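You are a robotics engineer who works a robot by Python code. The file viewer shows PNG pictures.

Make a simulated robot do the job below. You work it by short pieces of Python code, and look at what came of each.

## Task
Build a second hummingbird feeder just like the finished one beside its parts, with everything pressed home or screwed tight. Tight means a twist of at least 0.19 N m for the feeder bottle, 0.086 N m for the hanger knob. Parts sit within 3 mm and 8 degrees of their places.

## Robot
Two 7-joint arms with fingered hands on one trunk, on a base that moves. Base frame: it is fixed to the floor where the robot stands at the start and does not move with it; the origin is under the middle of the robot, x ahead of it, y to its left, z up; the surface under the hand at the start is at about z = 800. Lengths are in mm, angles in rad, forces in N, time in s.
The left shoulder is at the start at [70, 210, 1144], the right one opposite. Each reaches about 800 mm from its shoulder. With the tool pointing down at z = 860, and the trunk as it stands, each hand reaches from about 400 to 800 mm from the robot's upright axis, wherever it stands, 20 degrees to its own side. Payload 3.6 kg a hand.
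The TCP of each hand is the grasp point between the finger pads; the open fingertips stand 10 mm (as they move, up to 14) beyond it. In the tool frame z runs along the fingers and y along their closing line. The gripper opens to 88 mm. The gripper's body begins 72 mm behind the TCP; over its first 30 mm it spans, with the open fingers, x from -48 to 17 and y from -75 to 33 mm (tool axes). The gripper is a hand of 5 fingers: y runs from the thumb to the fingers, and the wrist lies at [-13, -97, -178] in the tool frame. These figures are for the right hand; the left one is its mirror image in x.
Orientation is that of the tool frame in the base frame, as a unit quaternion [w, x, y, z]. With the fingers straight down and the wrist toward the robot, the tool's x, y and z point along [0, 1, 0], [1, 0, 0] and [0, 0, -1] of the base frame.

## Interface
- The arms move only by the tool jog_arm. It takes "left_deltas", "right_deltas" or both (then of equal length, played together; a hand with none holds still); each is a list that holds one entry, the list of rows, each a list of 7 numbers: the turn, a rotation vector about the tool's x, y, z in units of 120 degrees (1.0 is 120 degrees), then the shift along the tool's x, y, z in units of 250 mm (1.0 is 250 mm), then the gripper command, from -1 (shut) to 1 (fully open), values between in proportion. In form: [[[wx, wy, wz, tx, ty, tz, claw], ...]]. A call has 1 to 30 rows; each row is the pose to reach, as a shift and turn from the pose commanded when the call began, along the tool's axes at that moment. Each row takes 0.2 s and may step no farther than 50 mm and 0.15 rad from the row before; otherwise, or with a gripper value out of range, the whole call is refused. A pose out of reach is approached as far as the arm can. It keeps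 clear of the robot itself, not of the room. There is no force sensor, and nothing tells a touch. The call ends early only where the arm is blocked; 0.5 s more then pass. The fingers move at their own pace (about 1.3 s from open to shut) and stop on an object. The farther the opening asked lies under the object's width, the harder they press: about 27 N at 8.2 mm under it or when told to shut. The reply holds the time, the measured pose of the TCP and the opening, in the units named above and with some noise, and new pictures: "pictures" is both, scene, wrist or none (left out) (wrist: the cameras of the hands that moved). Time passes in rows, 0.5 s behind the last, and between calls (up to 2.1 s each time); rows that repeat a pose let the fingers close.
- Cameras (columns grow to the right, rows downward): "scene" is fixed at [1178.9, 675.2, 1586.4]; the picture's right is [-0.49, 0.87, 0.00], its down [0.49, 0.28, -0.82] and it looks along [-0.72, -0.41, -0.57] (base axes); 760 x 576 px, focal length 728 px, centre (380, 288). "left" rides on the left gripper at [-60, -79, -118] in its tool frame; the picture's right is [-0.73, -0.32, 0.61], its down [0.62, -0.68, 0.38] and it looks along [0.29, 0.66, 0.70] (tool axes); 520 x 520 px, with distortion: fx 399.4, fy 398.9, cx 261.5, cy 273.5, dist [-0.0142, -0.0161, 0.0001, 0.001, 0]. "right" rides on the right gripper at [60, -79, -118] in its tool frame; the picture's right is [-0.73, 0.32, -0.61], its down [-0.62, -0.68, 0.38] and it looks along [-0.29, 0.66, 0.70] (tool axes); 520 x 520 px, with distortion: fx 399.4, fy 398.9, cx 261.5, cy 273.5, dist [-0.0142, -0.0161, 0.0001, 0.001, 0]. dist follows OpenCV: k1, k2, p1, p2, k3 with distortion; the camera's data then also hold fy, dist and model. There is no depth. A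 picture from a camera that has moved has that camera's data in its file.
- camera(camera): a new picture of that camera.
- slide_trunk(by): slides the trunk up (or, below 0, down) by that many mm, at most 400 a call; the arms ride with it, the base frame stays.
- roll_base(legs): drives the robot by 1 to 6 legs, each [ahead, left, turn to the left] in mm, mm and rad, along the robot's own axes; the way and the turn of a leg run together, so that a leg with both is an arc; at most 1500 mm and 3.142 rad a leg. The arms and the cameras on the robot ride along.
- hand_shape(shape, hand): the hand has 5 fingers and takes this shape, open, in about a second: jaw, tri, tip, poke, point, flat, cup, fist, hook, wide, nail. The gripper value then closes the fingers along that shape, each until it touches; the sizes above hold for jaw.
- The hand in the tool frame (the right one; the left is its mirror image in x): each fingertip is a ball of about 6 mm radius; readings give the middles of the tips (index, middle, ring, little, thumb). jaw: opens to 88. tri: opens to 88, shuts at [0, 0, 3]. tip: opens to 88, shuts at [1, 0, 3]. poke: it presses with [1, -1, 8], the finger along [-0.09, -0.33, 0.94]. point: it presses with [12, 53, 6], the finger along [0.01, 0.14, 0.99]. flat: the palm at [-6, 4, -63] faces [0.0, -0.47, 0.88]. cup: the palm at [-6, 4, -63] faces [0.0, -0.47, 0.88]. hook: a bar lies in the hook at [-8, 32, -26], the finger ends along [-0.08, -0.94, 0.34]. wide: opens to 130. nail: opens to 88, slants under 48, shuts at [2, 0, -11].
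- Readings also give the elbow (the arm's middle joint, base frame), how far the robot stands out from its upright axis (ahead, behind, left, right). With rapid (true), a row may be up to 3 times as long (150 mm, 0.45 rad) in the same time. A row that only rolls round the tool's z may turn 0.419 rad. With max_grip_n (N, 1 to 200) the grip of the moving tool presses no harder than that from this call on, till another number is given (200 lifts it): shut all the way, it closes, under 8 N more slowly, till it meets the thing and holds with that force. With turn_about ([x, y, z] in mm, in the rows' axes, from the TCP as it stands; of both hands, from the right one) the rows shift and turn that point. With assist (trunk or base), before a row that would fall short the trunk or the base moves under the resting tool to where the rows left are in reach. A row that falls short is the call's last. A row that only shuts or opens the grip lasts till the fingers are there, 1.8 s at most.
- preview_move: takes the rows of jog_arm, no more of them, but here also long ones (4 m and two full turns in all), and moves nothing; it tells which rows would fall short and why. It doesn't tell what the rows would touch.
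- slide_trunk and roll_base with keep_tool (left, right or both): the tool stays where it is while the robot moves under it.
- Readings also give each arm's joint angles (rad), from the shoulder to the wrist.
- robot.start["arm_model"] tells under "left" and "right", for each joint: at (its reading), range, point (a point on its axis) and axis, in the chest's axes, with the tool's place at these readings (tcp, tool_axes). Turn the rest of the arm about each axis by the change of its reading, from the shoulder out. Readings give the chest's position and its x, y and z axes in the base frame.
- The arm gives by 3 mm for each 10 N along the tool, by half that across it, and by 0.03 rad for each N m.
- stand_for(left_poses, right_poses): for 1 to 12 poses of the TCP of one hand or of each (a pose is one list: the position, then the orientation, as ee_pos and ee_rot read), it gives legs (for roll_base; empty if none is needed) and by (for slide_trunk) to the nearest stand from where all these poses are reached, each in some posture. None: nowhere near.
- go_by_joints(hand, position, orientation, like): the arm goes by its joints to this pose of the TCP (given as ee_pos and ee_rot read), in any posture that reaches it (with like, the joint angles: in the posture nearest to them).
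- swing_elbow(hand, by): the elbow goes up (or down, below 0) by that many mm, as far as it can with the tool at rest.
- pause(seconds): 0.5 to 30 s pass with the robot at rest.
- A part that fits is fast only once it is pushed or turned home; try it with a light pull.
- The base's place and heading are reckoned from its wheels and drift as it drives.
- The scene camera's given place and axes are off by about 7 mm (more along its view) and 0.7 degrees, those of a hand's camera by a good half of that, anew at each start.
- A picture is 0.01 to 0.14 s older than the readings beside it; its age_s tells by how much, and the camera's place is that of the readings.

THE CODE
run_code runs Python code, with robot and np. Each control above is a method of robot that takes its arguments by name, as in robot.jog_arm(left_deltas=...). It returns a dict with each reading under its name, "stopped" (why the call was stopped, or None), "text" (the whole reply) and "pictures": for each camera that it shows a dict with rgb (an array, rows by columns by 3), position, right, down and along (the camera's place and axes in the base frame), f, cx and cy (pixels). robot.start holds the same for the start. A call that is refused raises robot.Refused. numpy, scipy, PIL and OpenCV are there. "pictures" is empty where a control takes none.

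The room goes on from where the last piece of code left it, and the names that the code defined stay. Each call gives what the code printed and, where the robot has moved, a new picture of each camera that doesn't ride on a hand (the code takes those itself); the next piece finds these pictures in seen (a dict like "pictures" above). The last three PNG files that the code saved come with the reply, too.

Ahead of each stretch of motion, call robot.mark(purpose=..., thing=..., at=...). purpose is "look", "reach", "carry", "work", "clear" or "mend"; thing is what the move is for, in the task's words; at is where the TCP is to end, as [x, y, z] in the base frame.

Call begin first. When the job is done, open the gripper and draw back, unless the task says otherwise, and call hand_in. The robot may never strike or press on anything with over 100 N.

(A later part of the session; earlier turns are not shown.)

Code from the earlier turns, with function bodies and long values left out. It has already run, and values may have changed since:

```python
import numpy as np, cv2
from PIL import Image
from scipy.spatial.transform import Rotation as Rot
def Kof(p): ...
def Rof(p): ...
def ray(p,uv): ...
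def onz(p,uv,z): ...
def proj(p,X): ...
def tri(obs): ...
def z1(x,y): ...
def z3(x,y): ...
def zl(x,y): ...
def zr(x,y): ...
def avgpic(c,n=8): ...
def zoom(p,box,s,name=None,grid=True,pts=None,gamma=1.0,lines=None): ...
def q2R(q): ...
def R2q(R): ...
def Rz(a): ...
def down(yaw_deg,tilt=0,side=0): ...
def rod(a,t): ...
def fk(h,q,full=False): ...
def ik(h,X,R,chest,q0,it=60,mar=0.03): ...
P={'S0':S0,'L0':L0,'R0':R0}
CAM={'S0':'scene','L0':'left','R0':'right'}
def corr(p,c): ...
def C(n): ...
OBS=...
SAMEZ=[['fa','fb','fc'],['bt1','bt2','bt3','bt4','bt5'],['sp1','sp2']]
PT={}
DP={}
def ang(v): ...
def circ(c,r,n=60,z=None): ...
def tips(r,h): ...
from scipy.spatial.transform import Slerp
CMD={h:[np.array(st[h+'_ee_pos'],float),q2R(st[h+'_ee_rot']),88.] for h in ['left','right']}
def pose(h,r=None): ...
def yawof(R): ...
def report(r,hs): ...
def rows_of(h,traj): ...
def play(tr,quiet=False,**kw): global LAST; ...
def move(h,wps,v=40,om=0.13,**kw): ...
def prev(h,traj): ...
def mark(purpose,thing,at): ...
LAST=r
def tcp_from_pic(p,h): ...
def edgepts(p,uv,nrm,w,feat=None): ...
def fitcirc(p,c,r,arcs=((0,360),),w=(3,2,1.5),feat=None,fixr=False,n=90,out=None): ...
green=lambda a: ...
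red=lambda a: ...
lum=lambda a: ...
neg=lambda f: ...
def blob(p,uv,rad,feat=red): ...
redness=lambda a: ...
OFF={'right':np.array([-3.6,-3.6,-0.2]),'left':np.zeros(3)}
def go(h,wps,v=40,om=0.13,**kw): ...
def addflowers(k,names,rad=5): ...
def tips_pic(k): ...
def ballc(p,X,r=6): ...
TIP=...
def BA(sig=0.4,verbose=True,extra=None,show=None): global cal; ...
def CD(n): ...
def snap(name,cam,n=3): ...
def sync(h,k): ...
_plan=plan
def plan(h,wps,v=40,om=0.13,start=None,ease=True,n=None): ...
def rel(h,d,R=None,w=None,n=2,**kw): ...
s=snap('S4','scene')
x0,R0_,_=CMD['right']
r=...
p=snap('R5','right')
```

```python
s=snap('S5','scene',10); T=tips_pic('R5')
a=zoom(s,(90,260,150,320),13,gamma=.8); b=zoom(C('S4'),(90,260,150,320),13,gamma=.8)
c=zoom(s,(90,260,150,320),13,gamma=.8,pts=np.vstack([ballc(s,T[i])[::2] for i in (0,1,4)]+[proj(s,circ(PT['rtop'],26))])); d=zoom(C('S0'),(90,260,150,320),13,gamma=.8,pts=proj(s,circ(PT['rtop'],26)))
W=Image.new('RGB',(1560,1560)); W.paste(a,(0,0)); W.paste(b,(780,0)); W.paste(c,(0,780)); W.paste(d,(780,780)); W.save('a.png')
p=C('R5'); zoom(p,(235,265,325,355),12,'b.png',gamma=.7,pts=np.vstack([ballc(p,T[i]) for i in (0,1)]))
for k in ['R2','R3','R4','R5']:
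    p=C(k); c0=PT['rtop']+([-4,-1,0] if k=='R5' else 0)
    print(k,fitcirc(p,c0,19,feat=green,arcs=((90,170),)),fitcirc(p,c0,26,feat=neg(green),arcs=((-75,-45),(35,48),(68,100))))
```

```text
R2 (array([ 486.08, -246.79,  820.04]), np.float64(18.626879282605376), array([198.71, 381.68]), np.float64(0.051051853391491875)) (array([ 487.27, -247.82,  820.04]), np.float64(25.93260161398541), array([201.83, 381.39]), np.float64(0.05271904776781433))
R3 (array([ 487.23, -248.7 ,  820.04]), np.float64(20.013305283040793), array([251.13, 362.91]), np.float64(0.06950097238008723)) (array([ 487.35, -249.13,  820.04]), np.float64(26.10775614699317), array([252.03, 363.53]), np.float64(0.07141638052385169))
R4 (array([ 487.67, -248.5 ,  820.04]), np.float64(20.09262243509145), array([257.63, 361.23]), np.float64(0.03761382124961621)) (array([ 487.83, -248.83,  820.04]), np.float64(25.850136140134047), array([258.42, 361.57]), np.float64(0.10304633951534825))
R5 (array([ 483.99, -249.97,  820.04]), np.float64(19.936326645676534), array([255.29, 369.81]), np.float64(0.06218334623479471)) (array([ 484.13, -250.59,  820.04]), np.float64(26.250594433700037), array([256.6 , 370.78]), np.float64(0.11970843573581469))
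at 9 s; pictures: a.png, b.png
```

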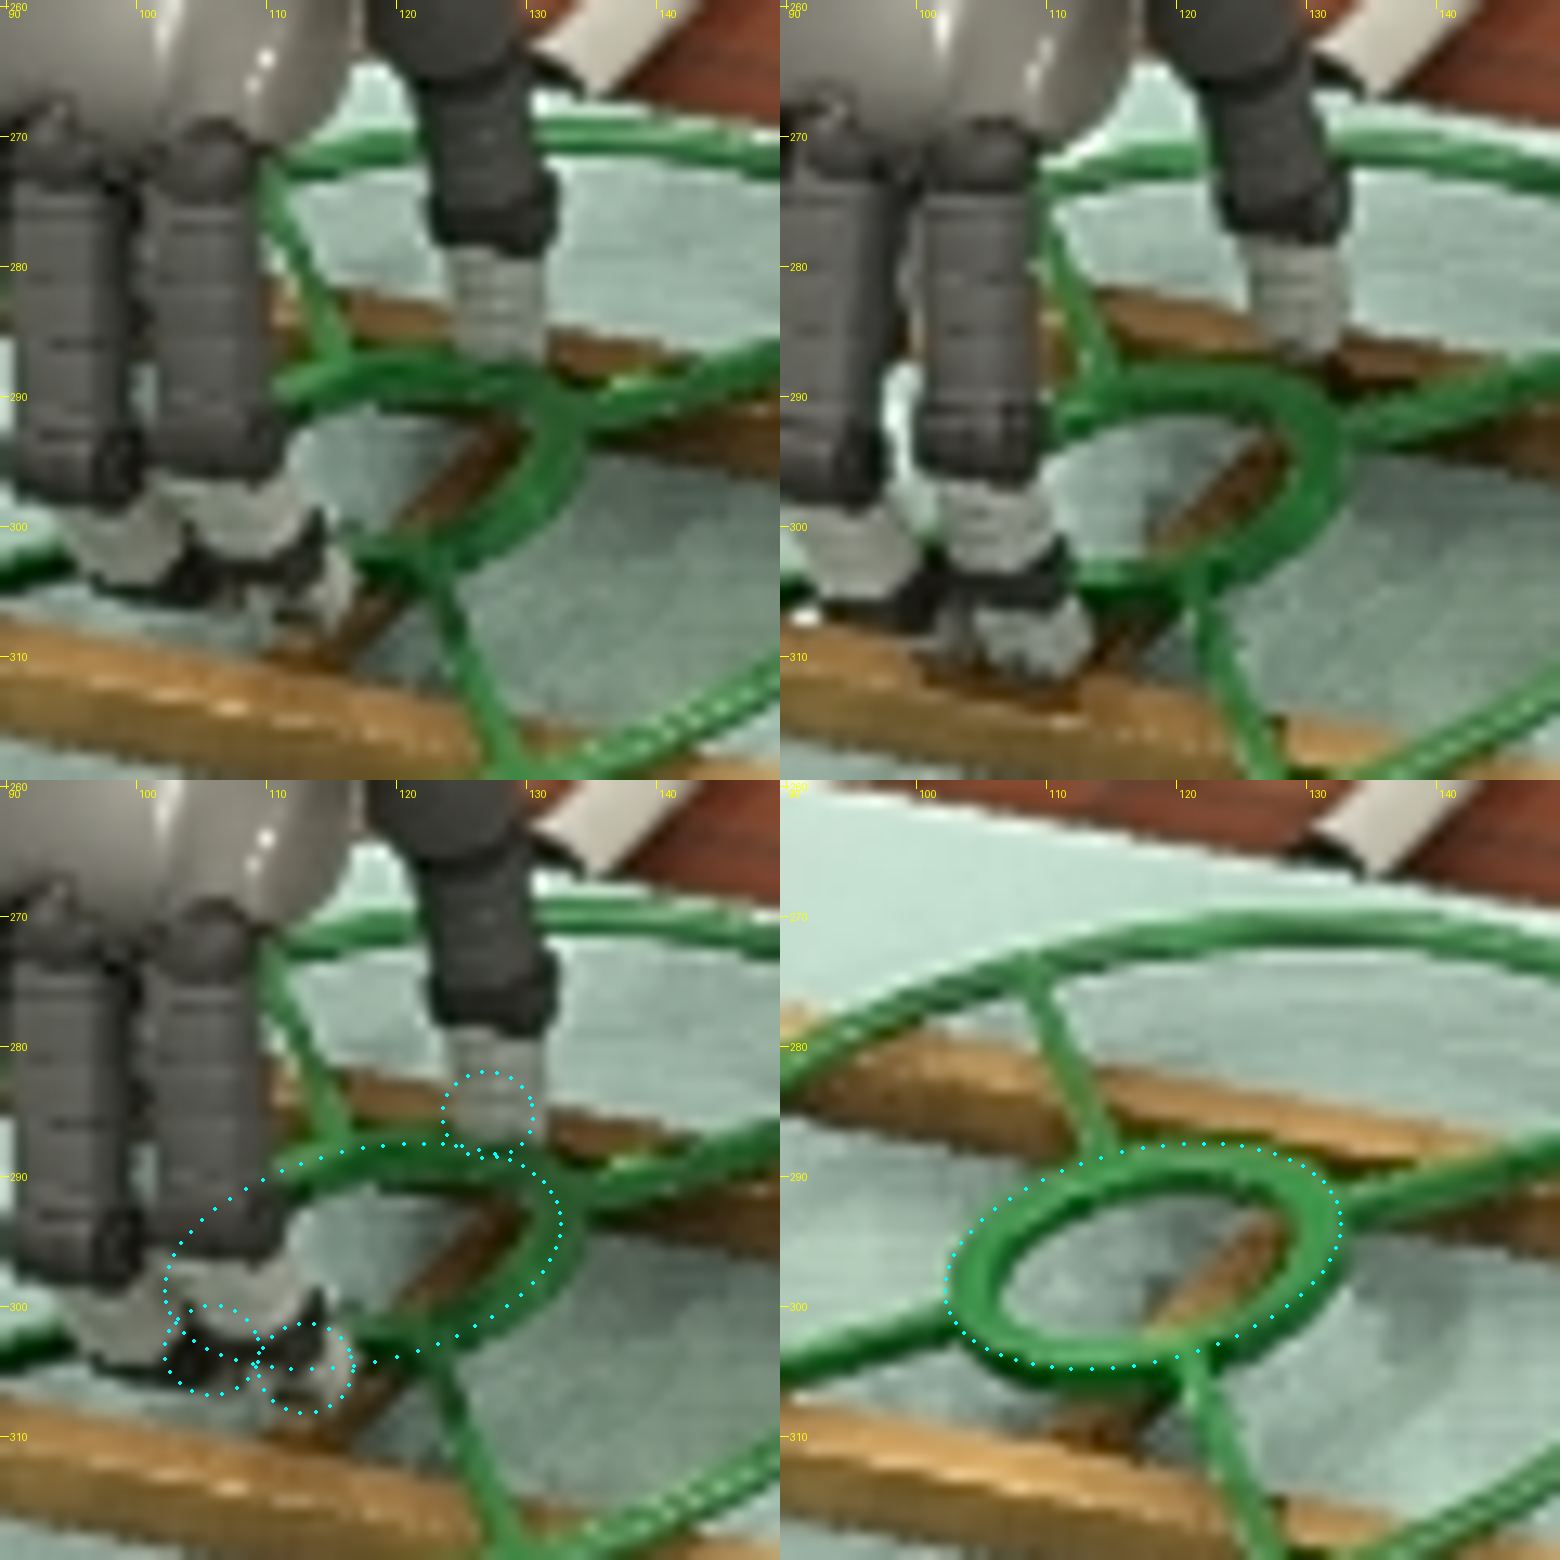

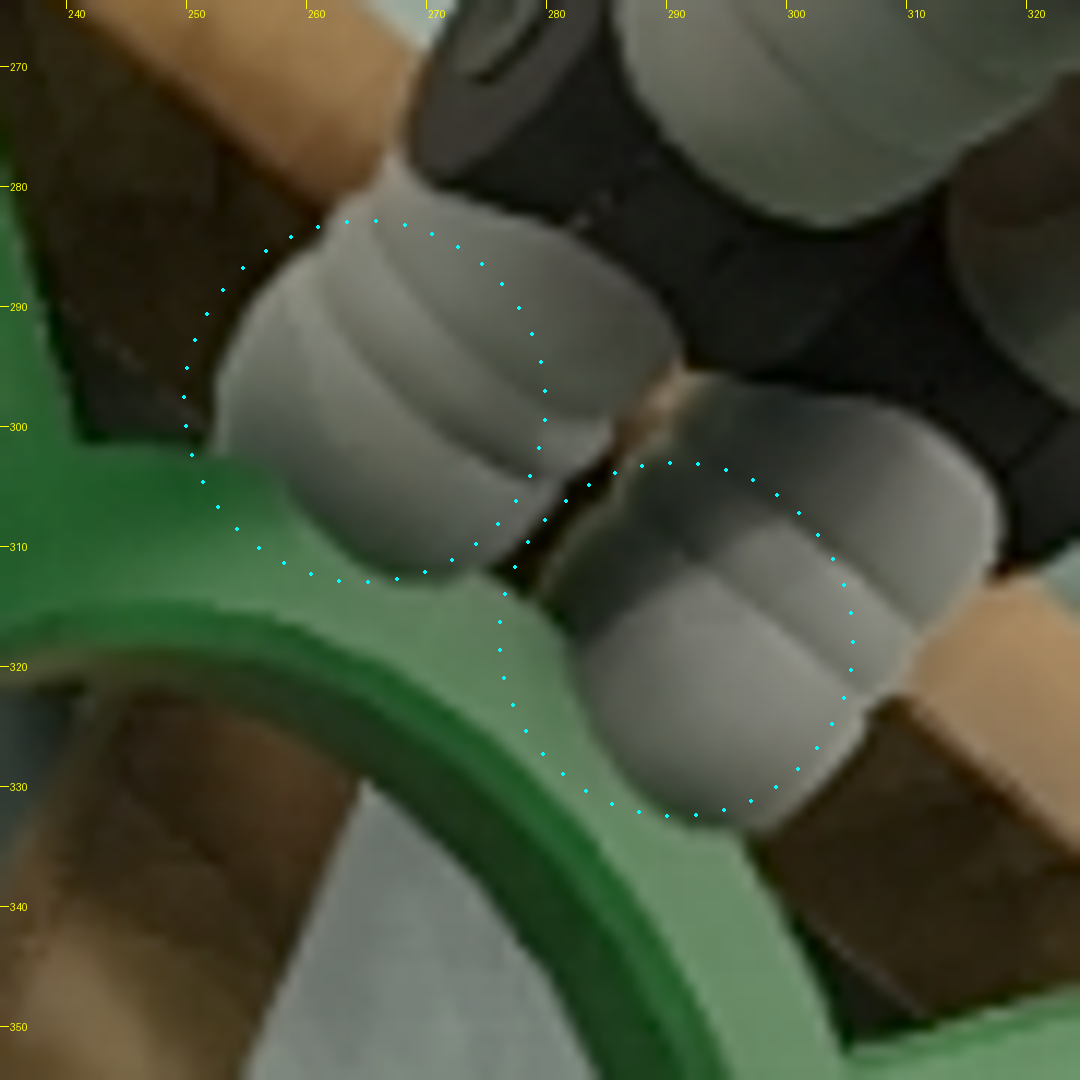

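```python
s=C('S0')
ports=onz(s,[(217.9,328.7),(254,313.4),(234.3,294.6),(199,309.5)],PT['p0'][2]); pc=ports.mean(0); print(pc,[(round(ang(p-pc),1),round(np.linalg.norm(p-pc),1)) for p in ports])
ringT=np.array([-1.0,-4.1,3.5])
mark('carry','perch ring',(pc[0]+3,pc[1]+2,832))
r=rel('right',(0,0,22),n=3)
p=snap('R6','right'); x,R=sync('right','R6'); print(r['right_fingertips'])
c0=x+R@ringT
a=fitcirc(p,c0,26,feat=neg(green),arcs=((-75,-45),(35,48),(68,100))); print(a)
zoom(p,(0,120,400,520),3,'a.png',pts=proj(p,circ(c0,26)),gamma=.8)
```

```text
[444.69 -35.18 835.15] [(np.float64(22.0), np.float64(47.1)), (np.float64(111.5), np.float64(48.0)), (np.float64(-157.7), np.float64(47.9)), (np.float64(-67.4), np.float64(47.7))]
right t=10.2 pos [ 487.9 -248.2  844.2] yaw 12.3 dpos [-1.97 -0.97  0.43] drot(mrad) [-1.  6. -3.] w 24.6 q [1.72, 1.14, -2.16, 2.08, 0.75, -0.75, 1.13] stopped None
right settled [ 488.49 -249.61  844.46] yaw 12.26 OFF [-1.38 -2.39  0.69] drot [ 1.  8. -4.]
[[6.9, 19.9, 3.3], [-7.0, 20.1, 3.7], [-20.4, -5.7, -49.2], [-30.0, -6.1, -54.7], [0.1, -20.2, 3.3]]
(array([ 486.13, -251.88,  840.99]), np.float64(25.723489449619144), array([259.01, 368.47]), np.float64(0.13103749632774253))
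at 10 s; pictures: scene, a.png
```

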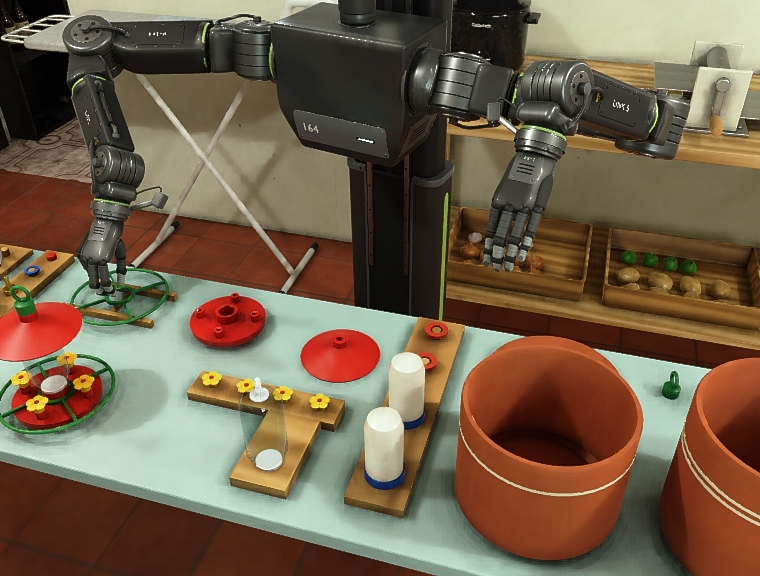

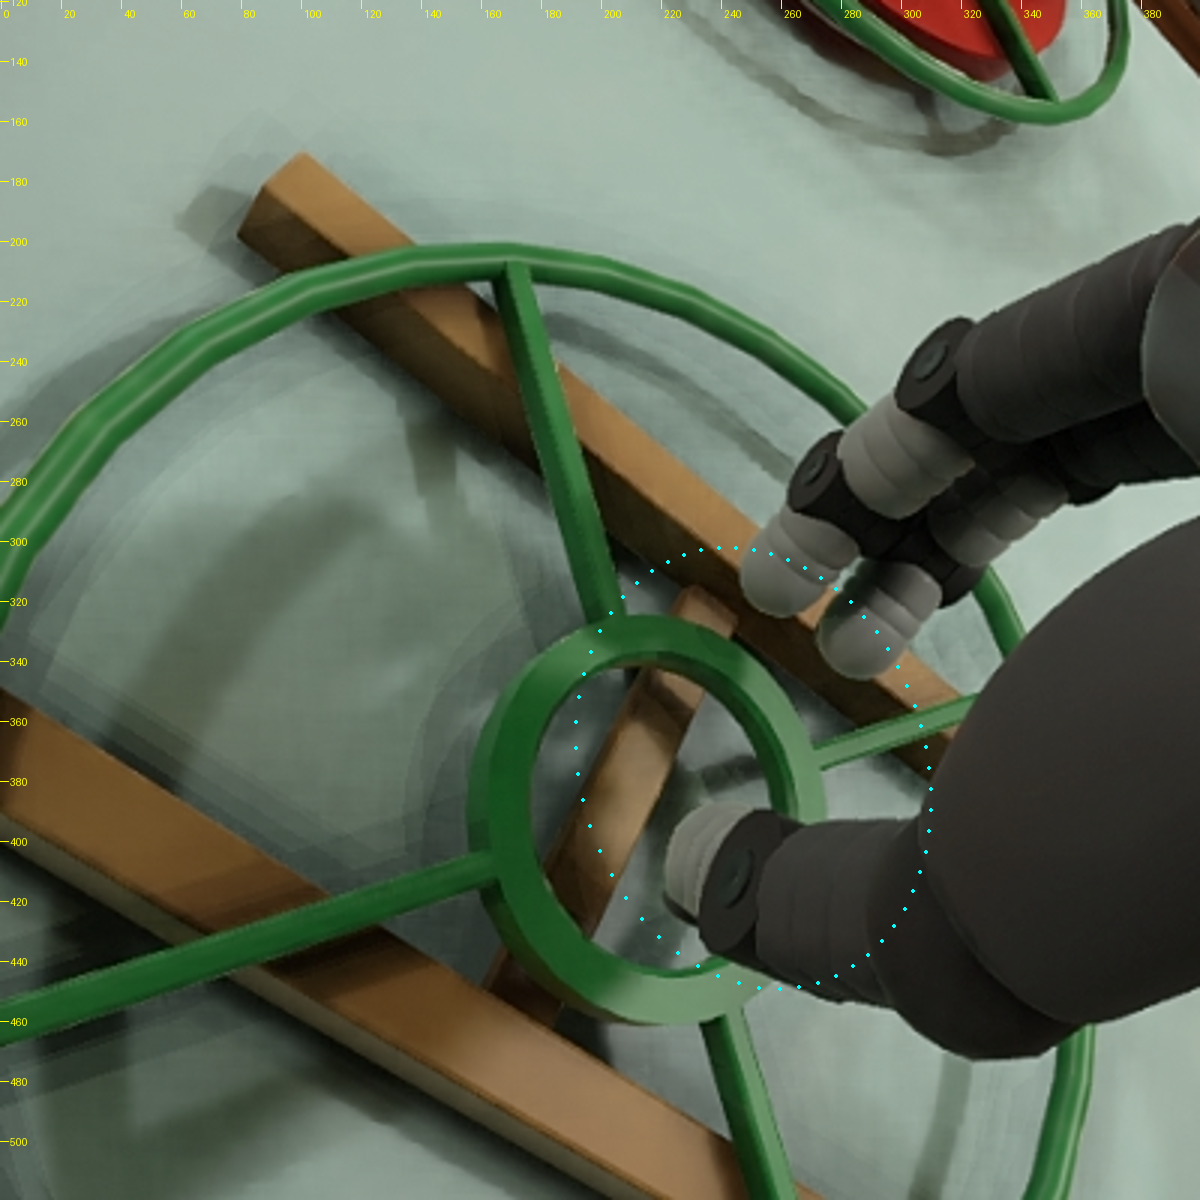

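```python
p=C('R6'); c0=onz(p,(216,392),820)
a=fitcirc(p,c0,26,feat=neg(green),arcs=((-75,-45),(-25,48),(68,100))); b=fitcirc(p,c0,20,feat=green,arcs=((90,200),)); print(a,b)
rc=a[0]; print([ang(onz(p,uv,820)-rc) for uv in [(172,208),(0.5,457),(325,353)]])
for yw in (102.5,-77.5):
    tr=plan('right',[((rc[0],rc[1],850),down((12.5+yw)/2),66),((rc[0],rc[1],842),down(yw),66),((rc[0],rc[1],820),down(yw),66),((rc[0],rc[1],875),down(yw),66),((445,-35,875),down(yw+10),66),((445,-35,832),down(yw+10),66)])
    print(yw,len(tr)); prev('right',tr)
print(LAST['text'])
```

```text
(array([ 479.26, -251.89,  820.  ]), np.float64(26.019079365613482), array([218.15, 392.37]), np.float64(0.12882225836793282)) (array([ 477.83, -251.86,  820.  ]), np.float64(19.118044146006184), array([216.06, 395.09]), np.float64(0.1703630005659562))
[np.float64(56.90292622628027), np.float64(147.59262634453424), np.float64(-29.613174554542002)]
102.5 27
every row is in reach
right fingertips at the last pose, as now bent (base frame): [[429.0, -20.0, 829.0], [442.0, -14.0, 828.0], [465.0, -33.0, 881.0], [474.0, -29.0, 887.0], [451.0, -54.0, 829.0]]
-77.5 27
every row is in reach
right fingertips at the last pose, as now bent (base frame): [[457.0, -51.0, 829.0], [444.0, -57.0, 828.0], [421.0, -38.0, 881.0], [412.0, -42.0, 887.0], [435.0, -17.0, 829.0]]
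clock: 10.2
left_ee_pos: [385.4, 416.7, 1072.0]
left_ee_rot: [0.0, 0.707, 0.707, -0.002]
left_grip_width: 87.8
left_shape: jaw
left_fingertips: [[-5.6, 48.4, 1.8], [8.9, 50.2, 2.6], [23.4, 49.9, 0.7], [35.8, 47.8, -15.9], [0.2, -50.1, 1.8]]
left_joint angles: [-1.058, 1.356, 1.531, 2.187, 1.496, -1.415, 0.407]
left_elbow: [38.5, 515.4, 1123.5]
right_ee_pos: [487.9, -248.2, 844.2]
right_ee_rot: [-0.002, 0.627, 0.779, -0.002]
right_grip_width: 24.6
right_shape: tri
right_fingertips: [[6.9, 19.9, 3.3], [-7.0, 20.1, 3.7], [-20.4, -5.7, -49.2], [-30.0, -6.1, -54.7], [0.1, -20.2, 3.3]]
right_joint angles: [1.719, 1.143, -2.162, 2.08, 0.752, -0.747, 1.134]
right_elbow: [221.0, -479.6, 1145.3]
right joints allow a turn about the tool's z of: [2.269, -0.349]
trunk travel left (down, up): [-679.0, 261.0]
robot x, y, heading: [1.0, 1.5, -0.003]
stands out: [540.0, 267.0, 578.0, 553.0]
chest position: [1.8, -0.2, 1143.0]
chest axes: [[1.0, 0.0, -0.0017], [0.0, 1.0, -0.0004], [0.0017, 0.0004, 1.0]]
at 10 s; pictures: scene
```

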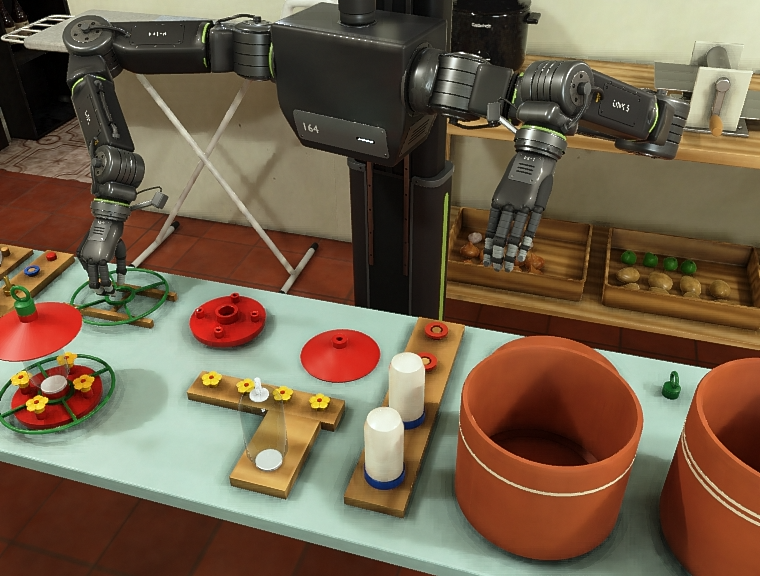

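```python
mark('mend','perch ring',(479,-252,819))
r=go('right',[((482,-251,850),down(57),72),((479.3,-252,842),down(102.3),72)],om=0.14)
p=snap('R7','right'); x,R=sync('right','R7'); print(r['right_fingertips'])
zoom(p,(0,0,520,520),2,'a.png',pts=np.vstack([proj(p,circ(rc,26)),proj(p,ports),proj(p,[PT['f1'],PT['rl1'],PT['rl2'],PT['rl3']])]),gamma=.8)
```

```text
right t=13.3 pos [ 478.6 -250.1  842.9] yaw 102.3 dpos [-2.08 -0.49  1.59] drot(mrad) [ 4.  2. -0.] w 74.4 q [1.48, 1.0, -1.85, 1.51, 2.24, -1.11, -1.55] stopped None
right settled [ 480.66 -247.84  842.09] yaw 102.30 OFF [-0.02  1.77  0.78] drot [ 6.  5. -0.]
[[6.9, 42.7, 4.4], [-6.9, 42.3, 4.2], [-20.7, -6.3, -45.8], [-29.8, -6.7, -52.1], [-1.6, -43.3, 3.5]]
at 13 s; pictures: scene, a.png
```

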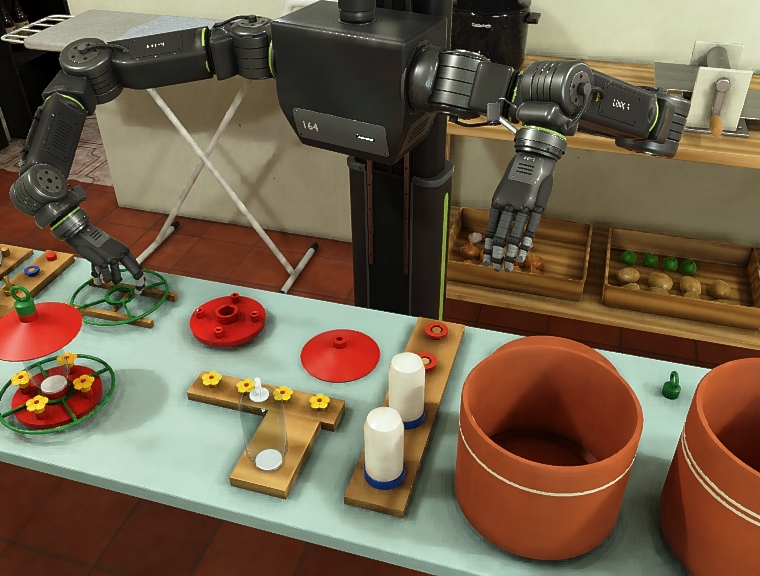

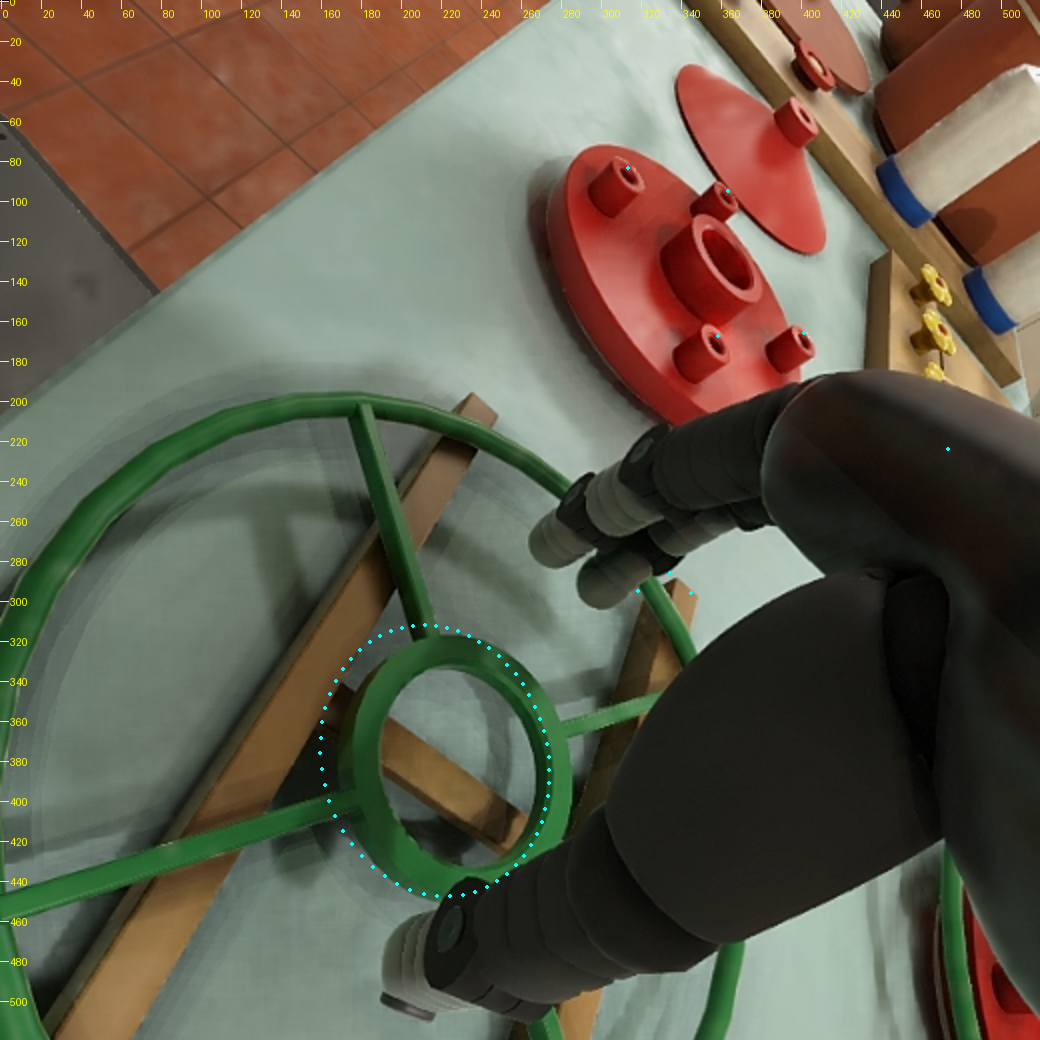

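```python
for k in P:
    if CAM[k]!='scene' and 'raw' not in P[k]: P[k]['raw']={q:np.array(P[k][q]) for q in ['position','right','down','along']}
Ms=[];Ts=[]
for k in P:
    if CAM[k]=='scene': continue
    x,R=pose(CAM[k],P[k]['rd']); Mx=Rof(P[k]['raw'])@R; t=R.T@(P[k]['raw']['position']-x); print(k,t)
    if CAM[k]=='left': Mx=np.diag([-1,1,1.])@Mx@np.diag([-1,1,1.]); t=t*[-1,1,1]
    Ms.append(Mx);Ts.append(t)
Mm=Rot.from_matrix(Ms).mean().as_matrix(); print(np.mean(Ts,0),np.round(Mm,4).tolist(),(Rot.from_matrix(np.array(Ms)@Mm.T).as_rotvec()*1000).round(1))
p=C('R7')
zoom(p,(265,20,425,215),7,'a.png',gamma=.8)
zoom(p,(160,185,360,450),5,'b.png',gamma=.8)
zoom(p,(425,100,520,200),9,'c.png',gamma=.8)
```

```text
L0 [ -60.13  -77.93 -116.61]
R0 [  61.61  -79.81 -117.  ]
R1 [  62.4   -78.87 -117.28]
R2 [  61.1   -78.92 -115.53]
R3 [  61.31  -80.66 -117.46]
R4 [  60.55  -79.11 -117.7 ]
R5 [  59.85  -78.91 -118.58]
R6 [  59.96  -79.28 -117.52]
R7 [  58.92  -78.42 -116.04]
[  60.65  -79.1  -117.08] [[-0.7258, 0.323, -0.6073], [-0.6238, -0.6811, 0.3833], [-0.2898, 0.6571, 0.6959]] [[-2.5 -0.6  0.4]
 [ 2.2 -0.9 -0.6]
 [ 0.1 -0.9  1.8]
 [-3.6 -1.7  0.4]
 [ 0.9 -1.3  1.4]
 [ 0.4  4.2  0.6]
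 [-0.   1.8  1.1]
 [ 3.4  1.  -2.6]
 [-0.7 -1.7 -2.4]]
at 13 s; pictures: a.png, b.png, c.png
```

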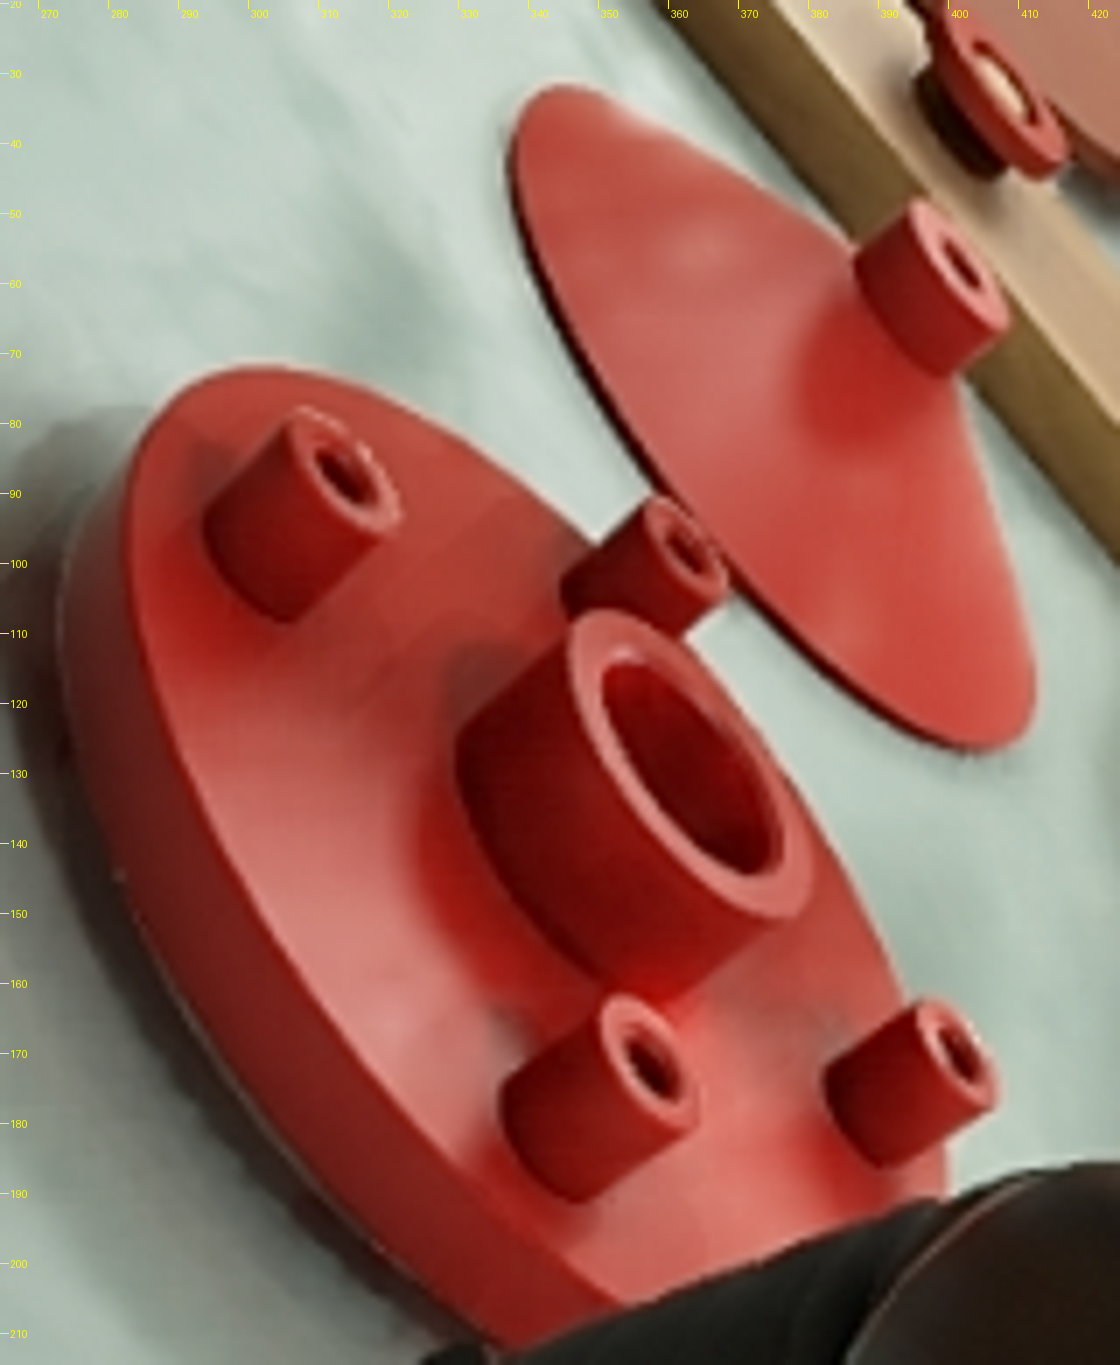

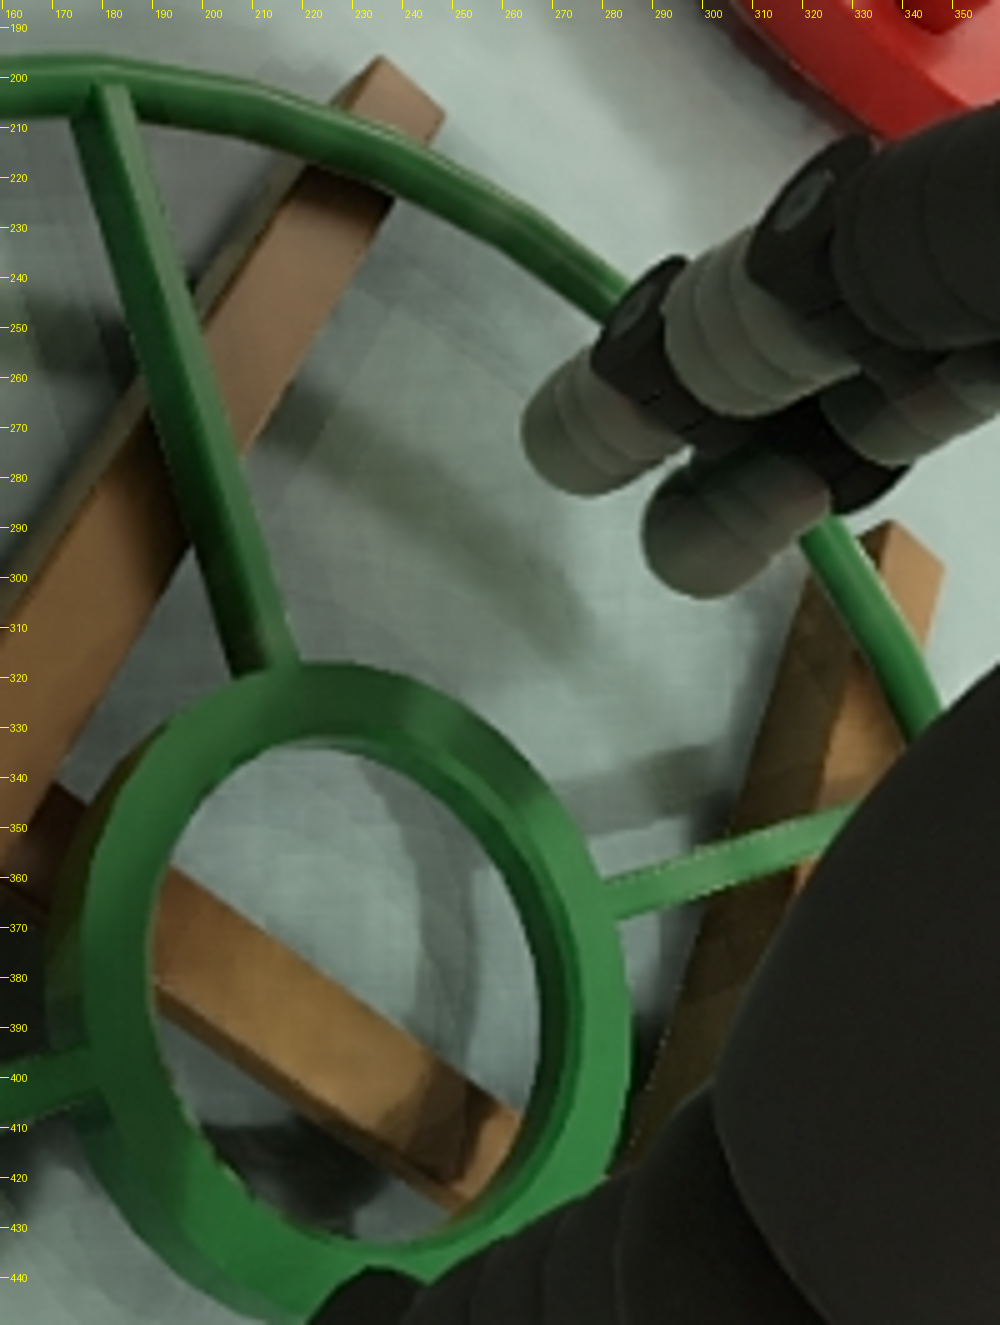

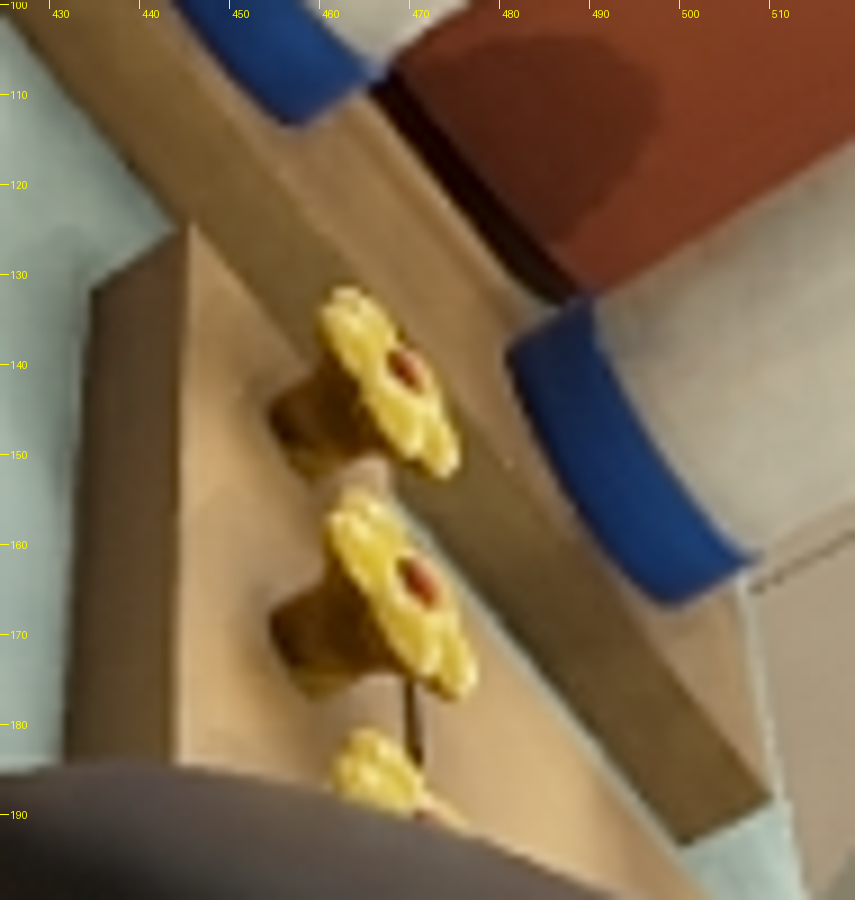

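```python
Fm=np.diag([-1,1,1.])
CT={'right':(np.array([60.3,-79,-117.5]),Mm),'left':(np.array([-60.3,-79,-117.5]),Fm@Mm@Fm)}
def setpose(p,h,x,R):
    p['position']=x+R@CT[h][0]; p['right'],p['down'],p['along']=CT[h][1]@R.T
def fuse(k):
    p=P[k];h=CAM[k]; x1,R1=tcp_from_pic(p['raw'],h); x2,R2=pose(h,p['rd'])
    setpose(p,h,(x1+x2)/2,Rot.from_matrix([R1,R2]).mean().as_matrix())
for k in P:
    if CAM[k]!='scene': fuse(k)
def snap(name,cam,n=3):
    for i in range(2): robot.camera(camera=cam)
    p=avgpic(cam,n); P[name]=p; CAM[name]=cam; p['rd']=LAST
    if cam!='scene':
        p['raw']={q:np.array(p[q]) for q in ['position','right','down','along']}; p['cmd']=list(CMD[cam]); fuse(name)
    return C(name)
for n,s_,r_ in [('p0',(217.9,328.7),(401.3,170.3)),('p1',(254,313.2),(362.3,97.8)),('p2',(234.3,294.4),(313.5,86.8)),('p3',(198.8,309.4),(357.4,171.2)),('rooft',(339,338.3),(401.5,57.5)),('f3',(281.7,391.6),(470.9,164.2)),('f4',(318.8,399.4),(469.4,140.3)),('bt6',(344,399.8),(445.5,124.5))]:
    OBS.setdefault(n,{}).update({'S0':s_,'R7':r_})
OBS['rl1']['R7']=(348.2,298); OBS['rl2']['R7']=(337.5,288.5)
SAMEZ+= [['p0','p1','p2','p3'],['f1','f2','f3','f4']]; SAMEZ[1].append('bt6')
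OBS['rl1']['R6']=(100.6,170.0); OBS['rl2']['R6']=(86.8,181.8); OBS['rl3']['R6']=(78.3,197.3)
OBS['rtop2']={}
p=C('R6'); a=fitcirc(p,onz(p,(218,392),820),26,feat=neg(green),arcs=((-75,-45),(-25,48),(68,100)),fixr=True); OBS['rtop2']['R6']=tuple(a[2]); print(a)
p=C('R7'); a=fitcirc(p,onz(p,(230,381),820),26,feat=neg(green),arcs=((15,45),(68,138),(158,185)),fixr=True); OBS['rtop2']['R7']=tuple(a[2]); print(a)
SAMEZ.append(['rtop','rtop2'])
OBS['hub']={}
a=fitcirc(p,onz(p,(363.3,128.7),839),18,w=(2,1.5,1)); print(a); OBS['hub']['R7']=tuple(a[2]); OBS['hub']['S0']=(225.9,310.7)
TIP+= [('R7',0,(276.3,270.8),2),('R7',1,(300.5,291.5),2)]
POSESIG=np.array([1.7,1.7,1.7,.6,.6,.6])
BA()
```

```text
(array([ 482.23, -251.98,  820.  ]), 26, array([222.31, 388.18]), np.float64(0.032347024149370185))
(array([ 484.17, -248.74,  820.  ]), 26, array([235.39, 379.17]), np.float64(0.08192591260237592))
(array([445.61, -41.03, 839.  ]), np.float64(18.740631101997288), array([363.73, 128.42]), np.float64(0.11508436532377608))
S0 rms 0.24 worst fc 0.71 
L0 rms 0.14 worst bt1 0.25 [-0.03 -0.18 -0.51  0.    0.05 -0.07]
R0 rms 0.26 worst sp2 0.94 [ 1.08  0.01 -0.05 -0.02  0.22 -0.37]
R1 rms 0.25 worst rs0 0.65 [-1.64  0.16 -0.5  -0.13 -0.17  0.16]
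R2 rms 0.26 worst sp2 0.8 [ 0.68 -1.04  0.15  0.79  0.01  0.38]
R6 rms 0.14 worst rl3 0.25 [-1.01  0.57  0.98 -0.25 -0.68  0.01]
R7 rms 0.12 worst p0 0.27 [-0.62  0.7  -0.54 -0.75 -0.74 -0.14]
tips R1 [[0.3, 3.5], [0.2, -1.4], [0.9, 0.9]]
tips R2 [[-0.2, 2.2], [-0.4, 1.7], [-0.9, 0.9]]
tips R7 [[1.5, -0.4], [-0.3, -1.0]]
tips R0 [[-0.9, 3.3], [-0.0, -1.5], [0.2, 0.6], [3.9, -3.2]]
tips L0 [[0.1, 0.3], [-0.9, -1.6], [0.4, 2.1], [0.3, -1.3]]
scene tips [[0.1, 0.0], [1.2, -1.6], [-0.5, 1.2], [0.2, -0.3], [0.0, -1.3], [0.5, -0.3], [-0.4, 1.0], [0.4, -0.3], [0.5, -0.2], [0.7, -0.3]]
scene [ 20.32  -0.82 -13.12   3.11  -5.1   12.8 ] +- [2.3  2.2  1.51 2.34 2.31 2.04]
left [ 0.65 -0.75 -3.89 -1.11  2.61 -3.22] +- [3.5  3.4  3.44 0.85 0.9  1.59]
right [ 1.48  1.11  0.46 -2.76 -1.78  8.58] +- [2.12 2.16 2.12 0.46 0.48 0.68]
f1 [581.73  44.44 832.38] [0.69 0.61 0.74]
fa [ 691.48 -102.92  849.23] [0.67 0.68 0.68]
fb [ 754.76 -127.46  849.19] [0.76 0.77 0.7 ]
fc [ 666.46 -165.77  849.33] [0.64 0.61 0.67]
fneck [ 710.26 -146.38  840.07] [0.73 0.69 0.72]
p0 [488.14 -18.59 833.17] [0.59 0.6  0.62]
neck [661.84 209.1  819.31] [0.96 0.77 0.97]
bt1 [692.53 256.77 815.56] [1.04 0.75 0.77]
bt2 [708.86 178.45 815.6 ] [1.03 0.82 0.78]
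bt3 [566.29 229.83 815.52] [0.88 0.72 0.77]
bt4 [611.93  19.43 815.53] [0.71 0.65 0.76]
bt5 [563.99   8.76 815.53] [0.67 0.63 0.76]
btop [662.08 209.12 940.69] [0.94 0.74 0.8 ]
sp1 [739.95 -70.38 824.73] [0.78 0.79 0.71]
sp2 [ 633.59 -115.63  824.83] [0.61 0.61 0.68]
ringc [ 486.51 -248.62  817.78] [0.56 0.64 0.84]
fd [ 730.17 -190.67  849.25] [0.77 0.72 0.69]
rs0 [ 531.6  -179.47  817.85] [0.63 0.51 0.81]
rs1 [ 418.05 -204.29  817.84] [0.53 0.62 0.84]
rtop [ 487.23 -248.41  820.01] [0.55 0.53 0.85]
rl1 [ 511.82 -151.53  813.86] [0.54 0.59 0.76]
rl2 [ 502.68 -153.46  813.83] [0.52 0.58 0.77]
rl3 [ 502.78 -153.47  801.28] [0.72 0.61 1.19]
p1 [425.15   7.68 833.19] [0.67 0.87 0.64]
p2 [399.06 -54.71 833.24] [0.63 0.84 0.64]
p3 [461.65 -81.11 833.24] [0.57 0.74 0.63]
rooft [415.9  170.26 835.67] [0.91 0.92 0.82]
f3 [556.82 158.04 832.36] [0.91 0.82 0.73]
f4 [544.17 215.1  832.38] [0.99 0.84 0.74]
bt6 [514.03 238.47 815.61] [1.02 0.86 0.76]
rtop2 [ 481.62 -250.05  820.  ] [0.51 0.52 0.81]
hub [443.86 -36.01 836.03] [0.62 0.9  0.69]
at 13 s; pictures: none, as the robot has not moved
```

```python
def est(k): return tcp_from_pic(corr(P[k],DP.get(k,np.zeros(6))),CAM[k])
def sync(h,k,a=1.0):
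    x,R=est(k); o=x-CMD[h][0]; OFF[h]=a*o+(1-a)*OFF[h]; print(h,'est',x,'yaw %.2f'%yawof(R),'off',o,'OFF',OFF[h],'drot',(Rot.from_matrix(R@CMD[h][1].T).as_rotvec()*1000).round(0)); return x,R
sync('right','R7')
Rg=down(102.3); tg=PT['rtop2']+Rg@[0,1.5,0]; tg[2]=819.0
r=go('right',[(tg+[0,0,10],Rg,None),(tg,Rg,None)],v=[10,6])
p=snap('R8','right'); s=snap('S8','scene'); sync('right','R8',0.5); print(tips_pic('R8'))
zoom(p,(130,230,370,490),5,'a.png',pts=np.vstack([proj(p,circ(PT['rtop2'],26))]),gamma=.8)
zoom(s,(85,245,165,325),12,'b.png',pts=np.vstack([ballc(s,t)[::2] for t in tips_pic('R8')[[0,1,4]]]),gamma=.8)
```

```text
right est [ 478.03 -249.63  842.12] yaw 102.25 off [-2.65 -0.02  0.81] OFF [-2.65 -0.02  0.81] drot [ 5.  4. -1.]
right t=14.6 pos [ 483.5 -248.5  817.2] yaw 102.3 dpos [-0.46  0.07 -0.99] drot(mrad) [ 4.  2. -0.] w 74.4 q [1.42, 0.96, -1.84, 1.45, 2.24, -1.08, -1.6] stopped None
right est [ 483.02 -248.66  817.38] yaw 102.19 off [-0.94 -0.09 -0.81] OFF [-1.8  -0.05 -0.  ] drot [ 4.  3. -2.]
[[ 467.25 -208.36  813.19]
 [ 480.83 -205.84  813.36]
 [ 504.72 -250.63  863.11]
 [ 513.71 -249.13  869.39]
 [ 493.72 -290.63  813.68]]
at 15 s; pictures: scene, a.png, b.png
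```

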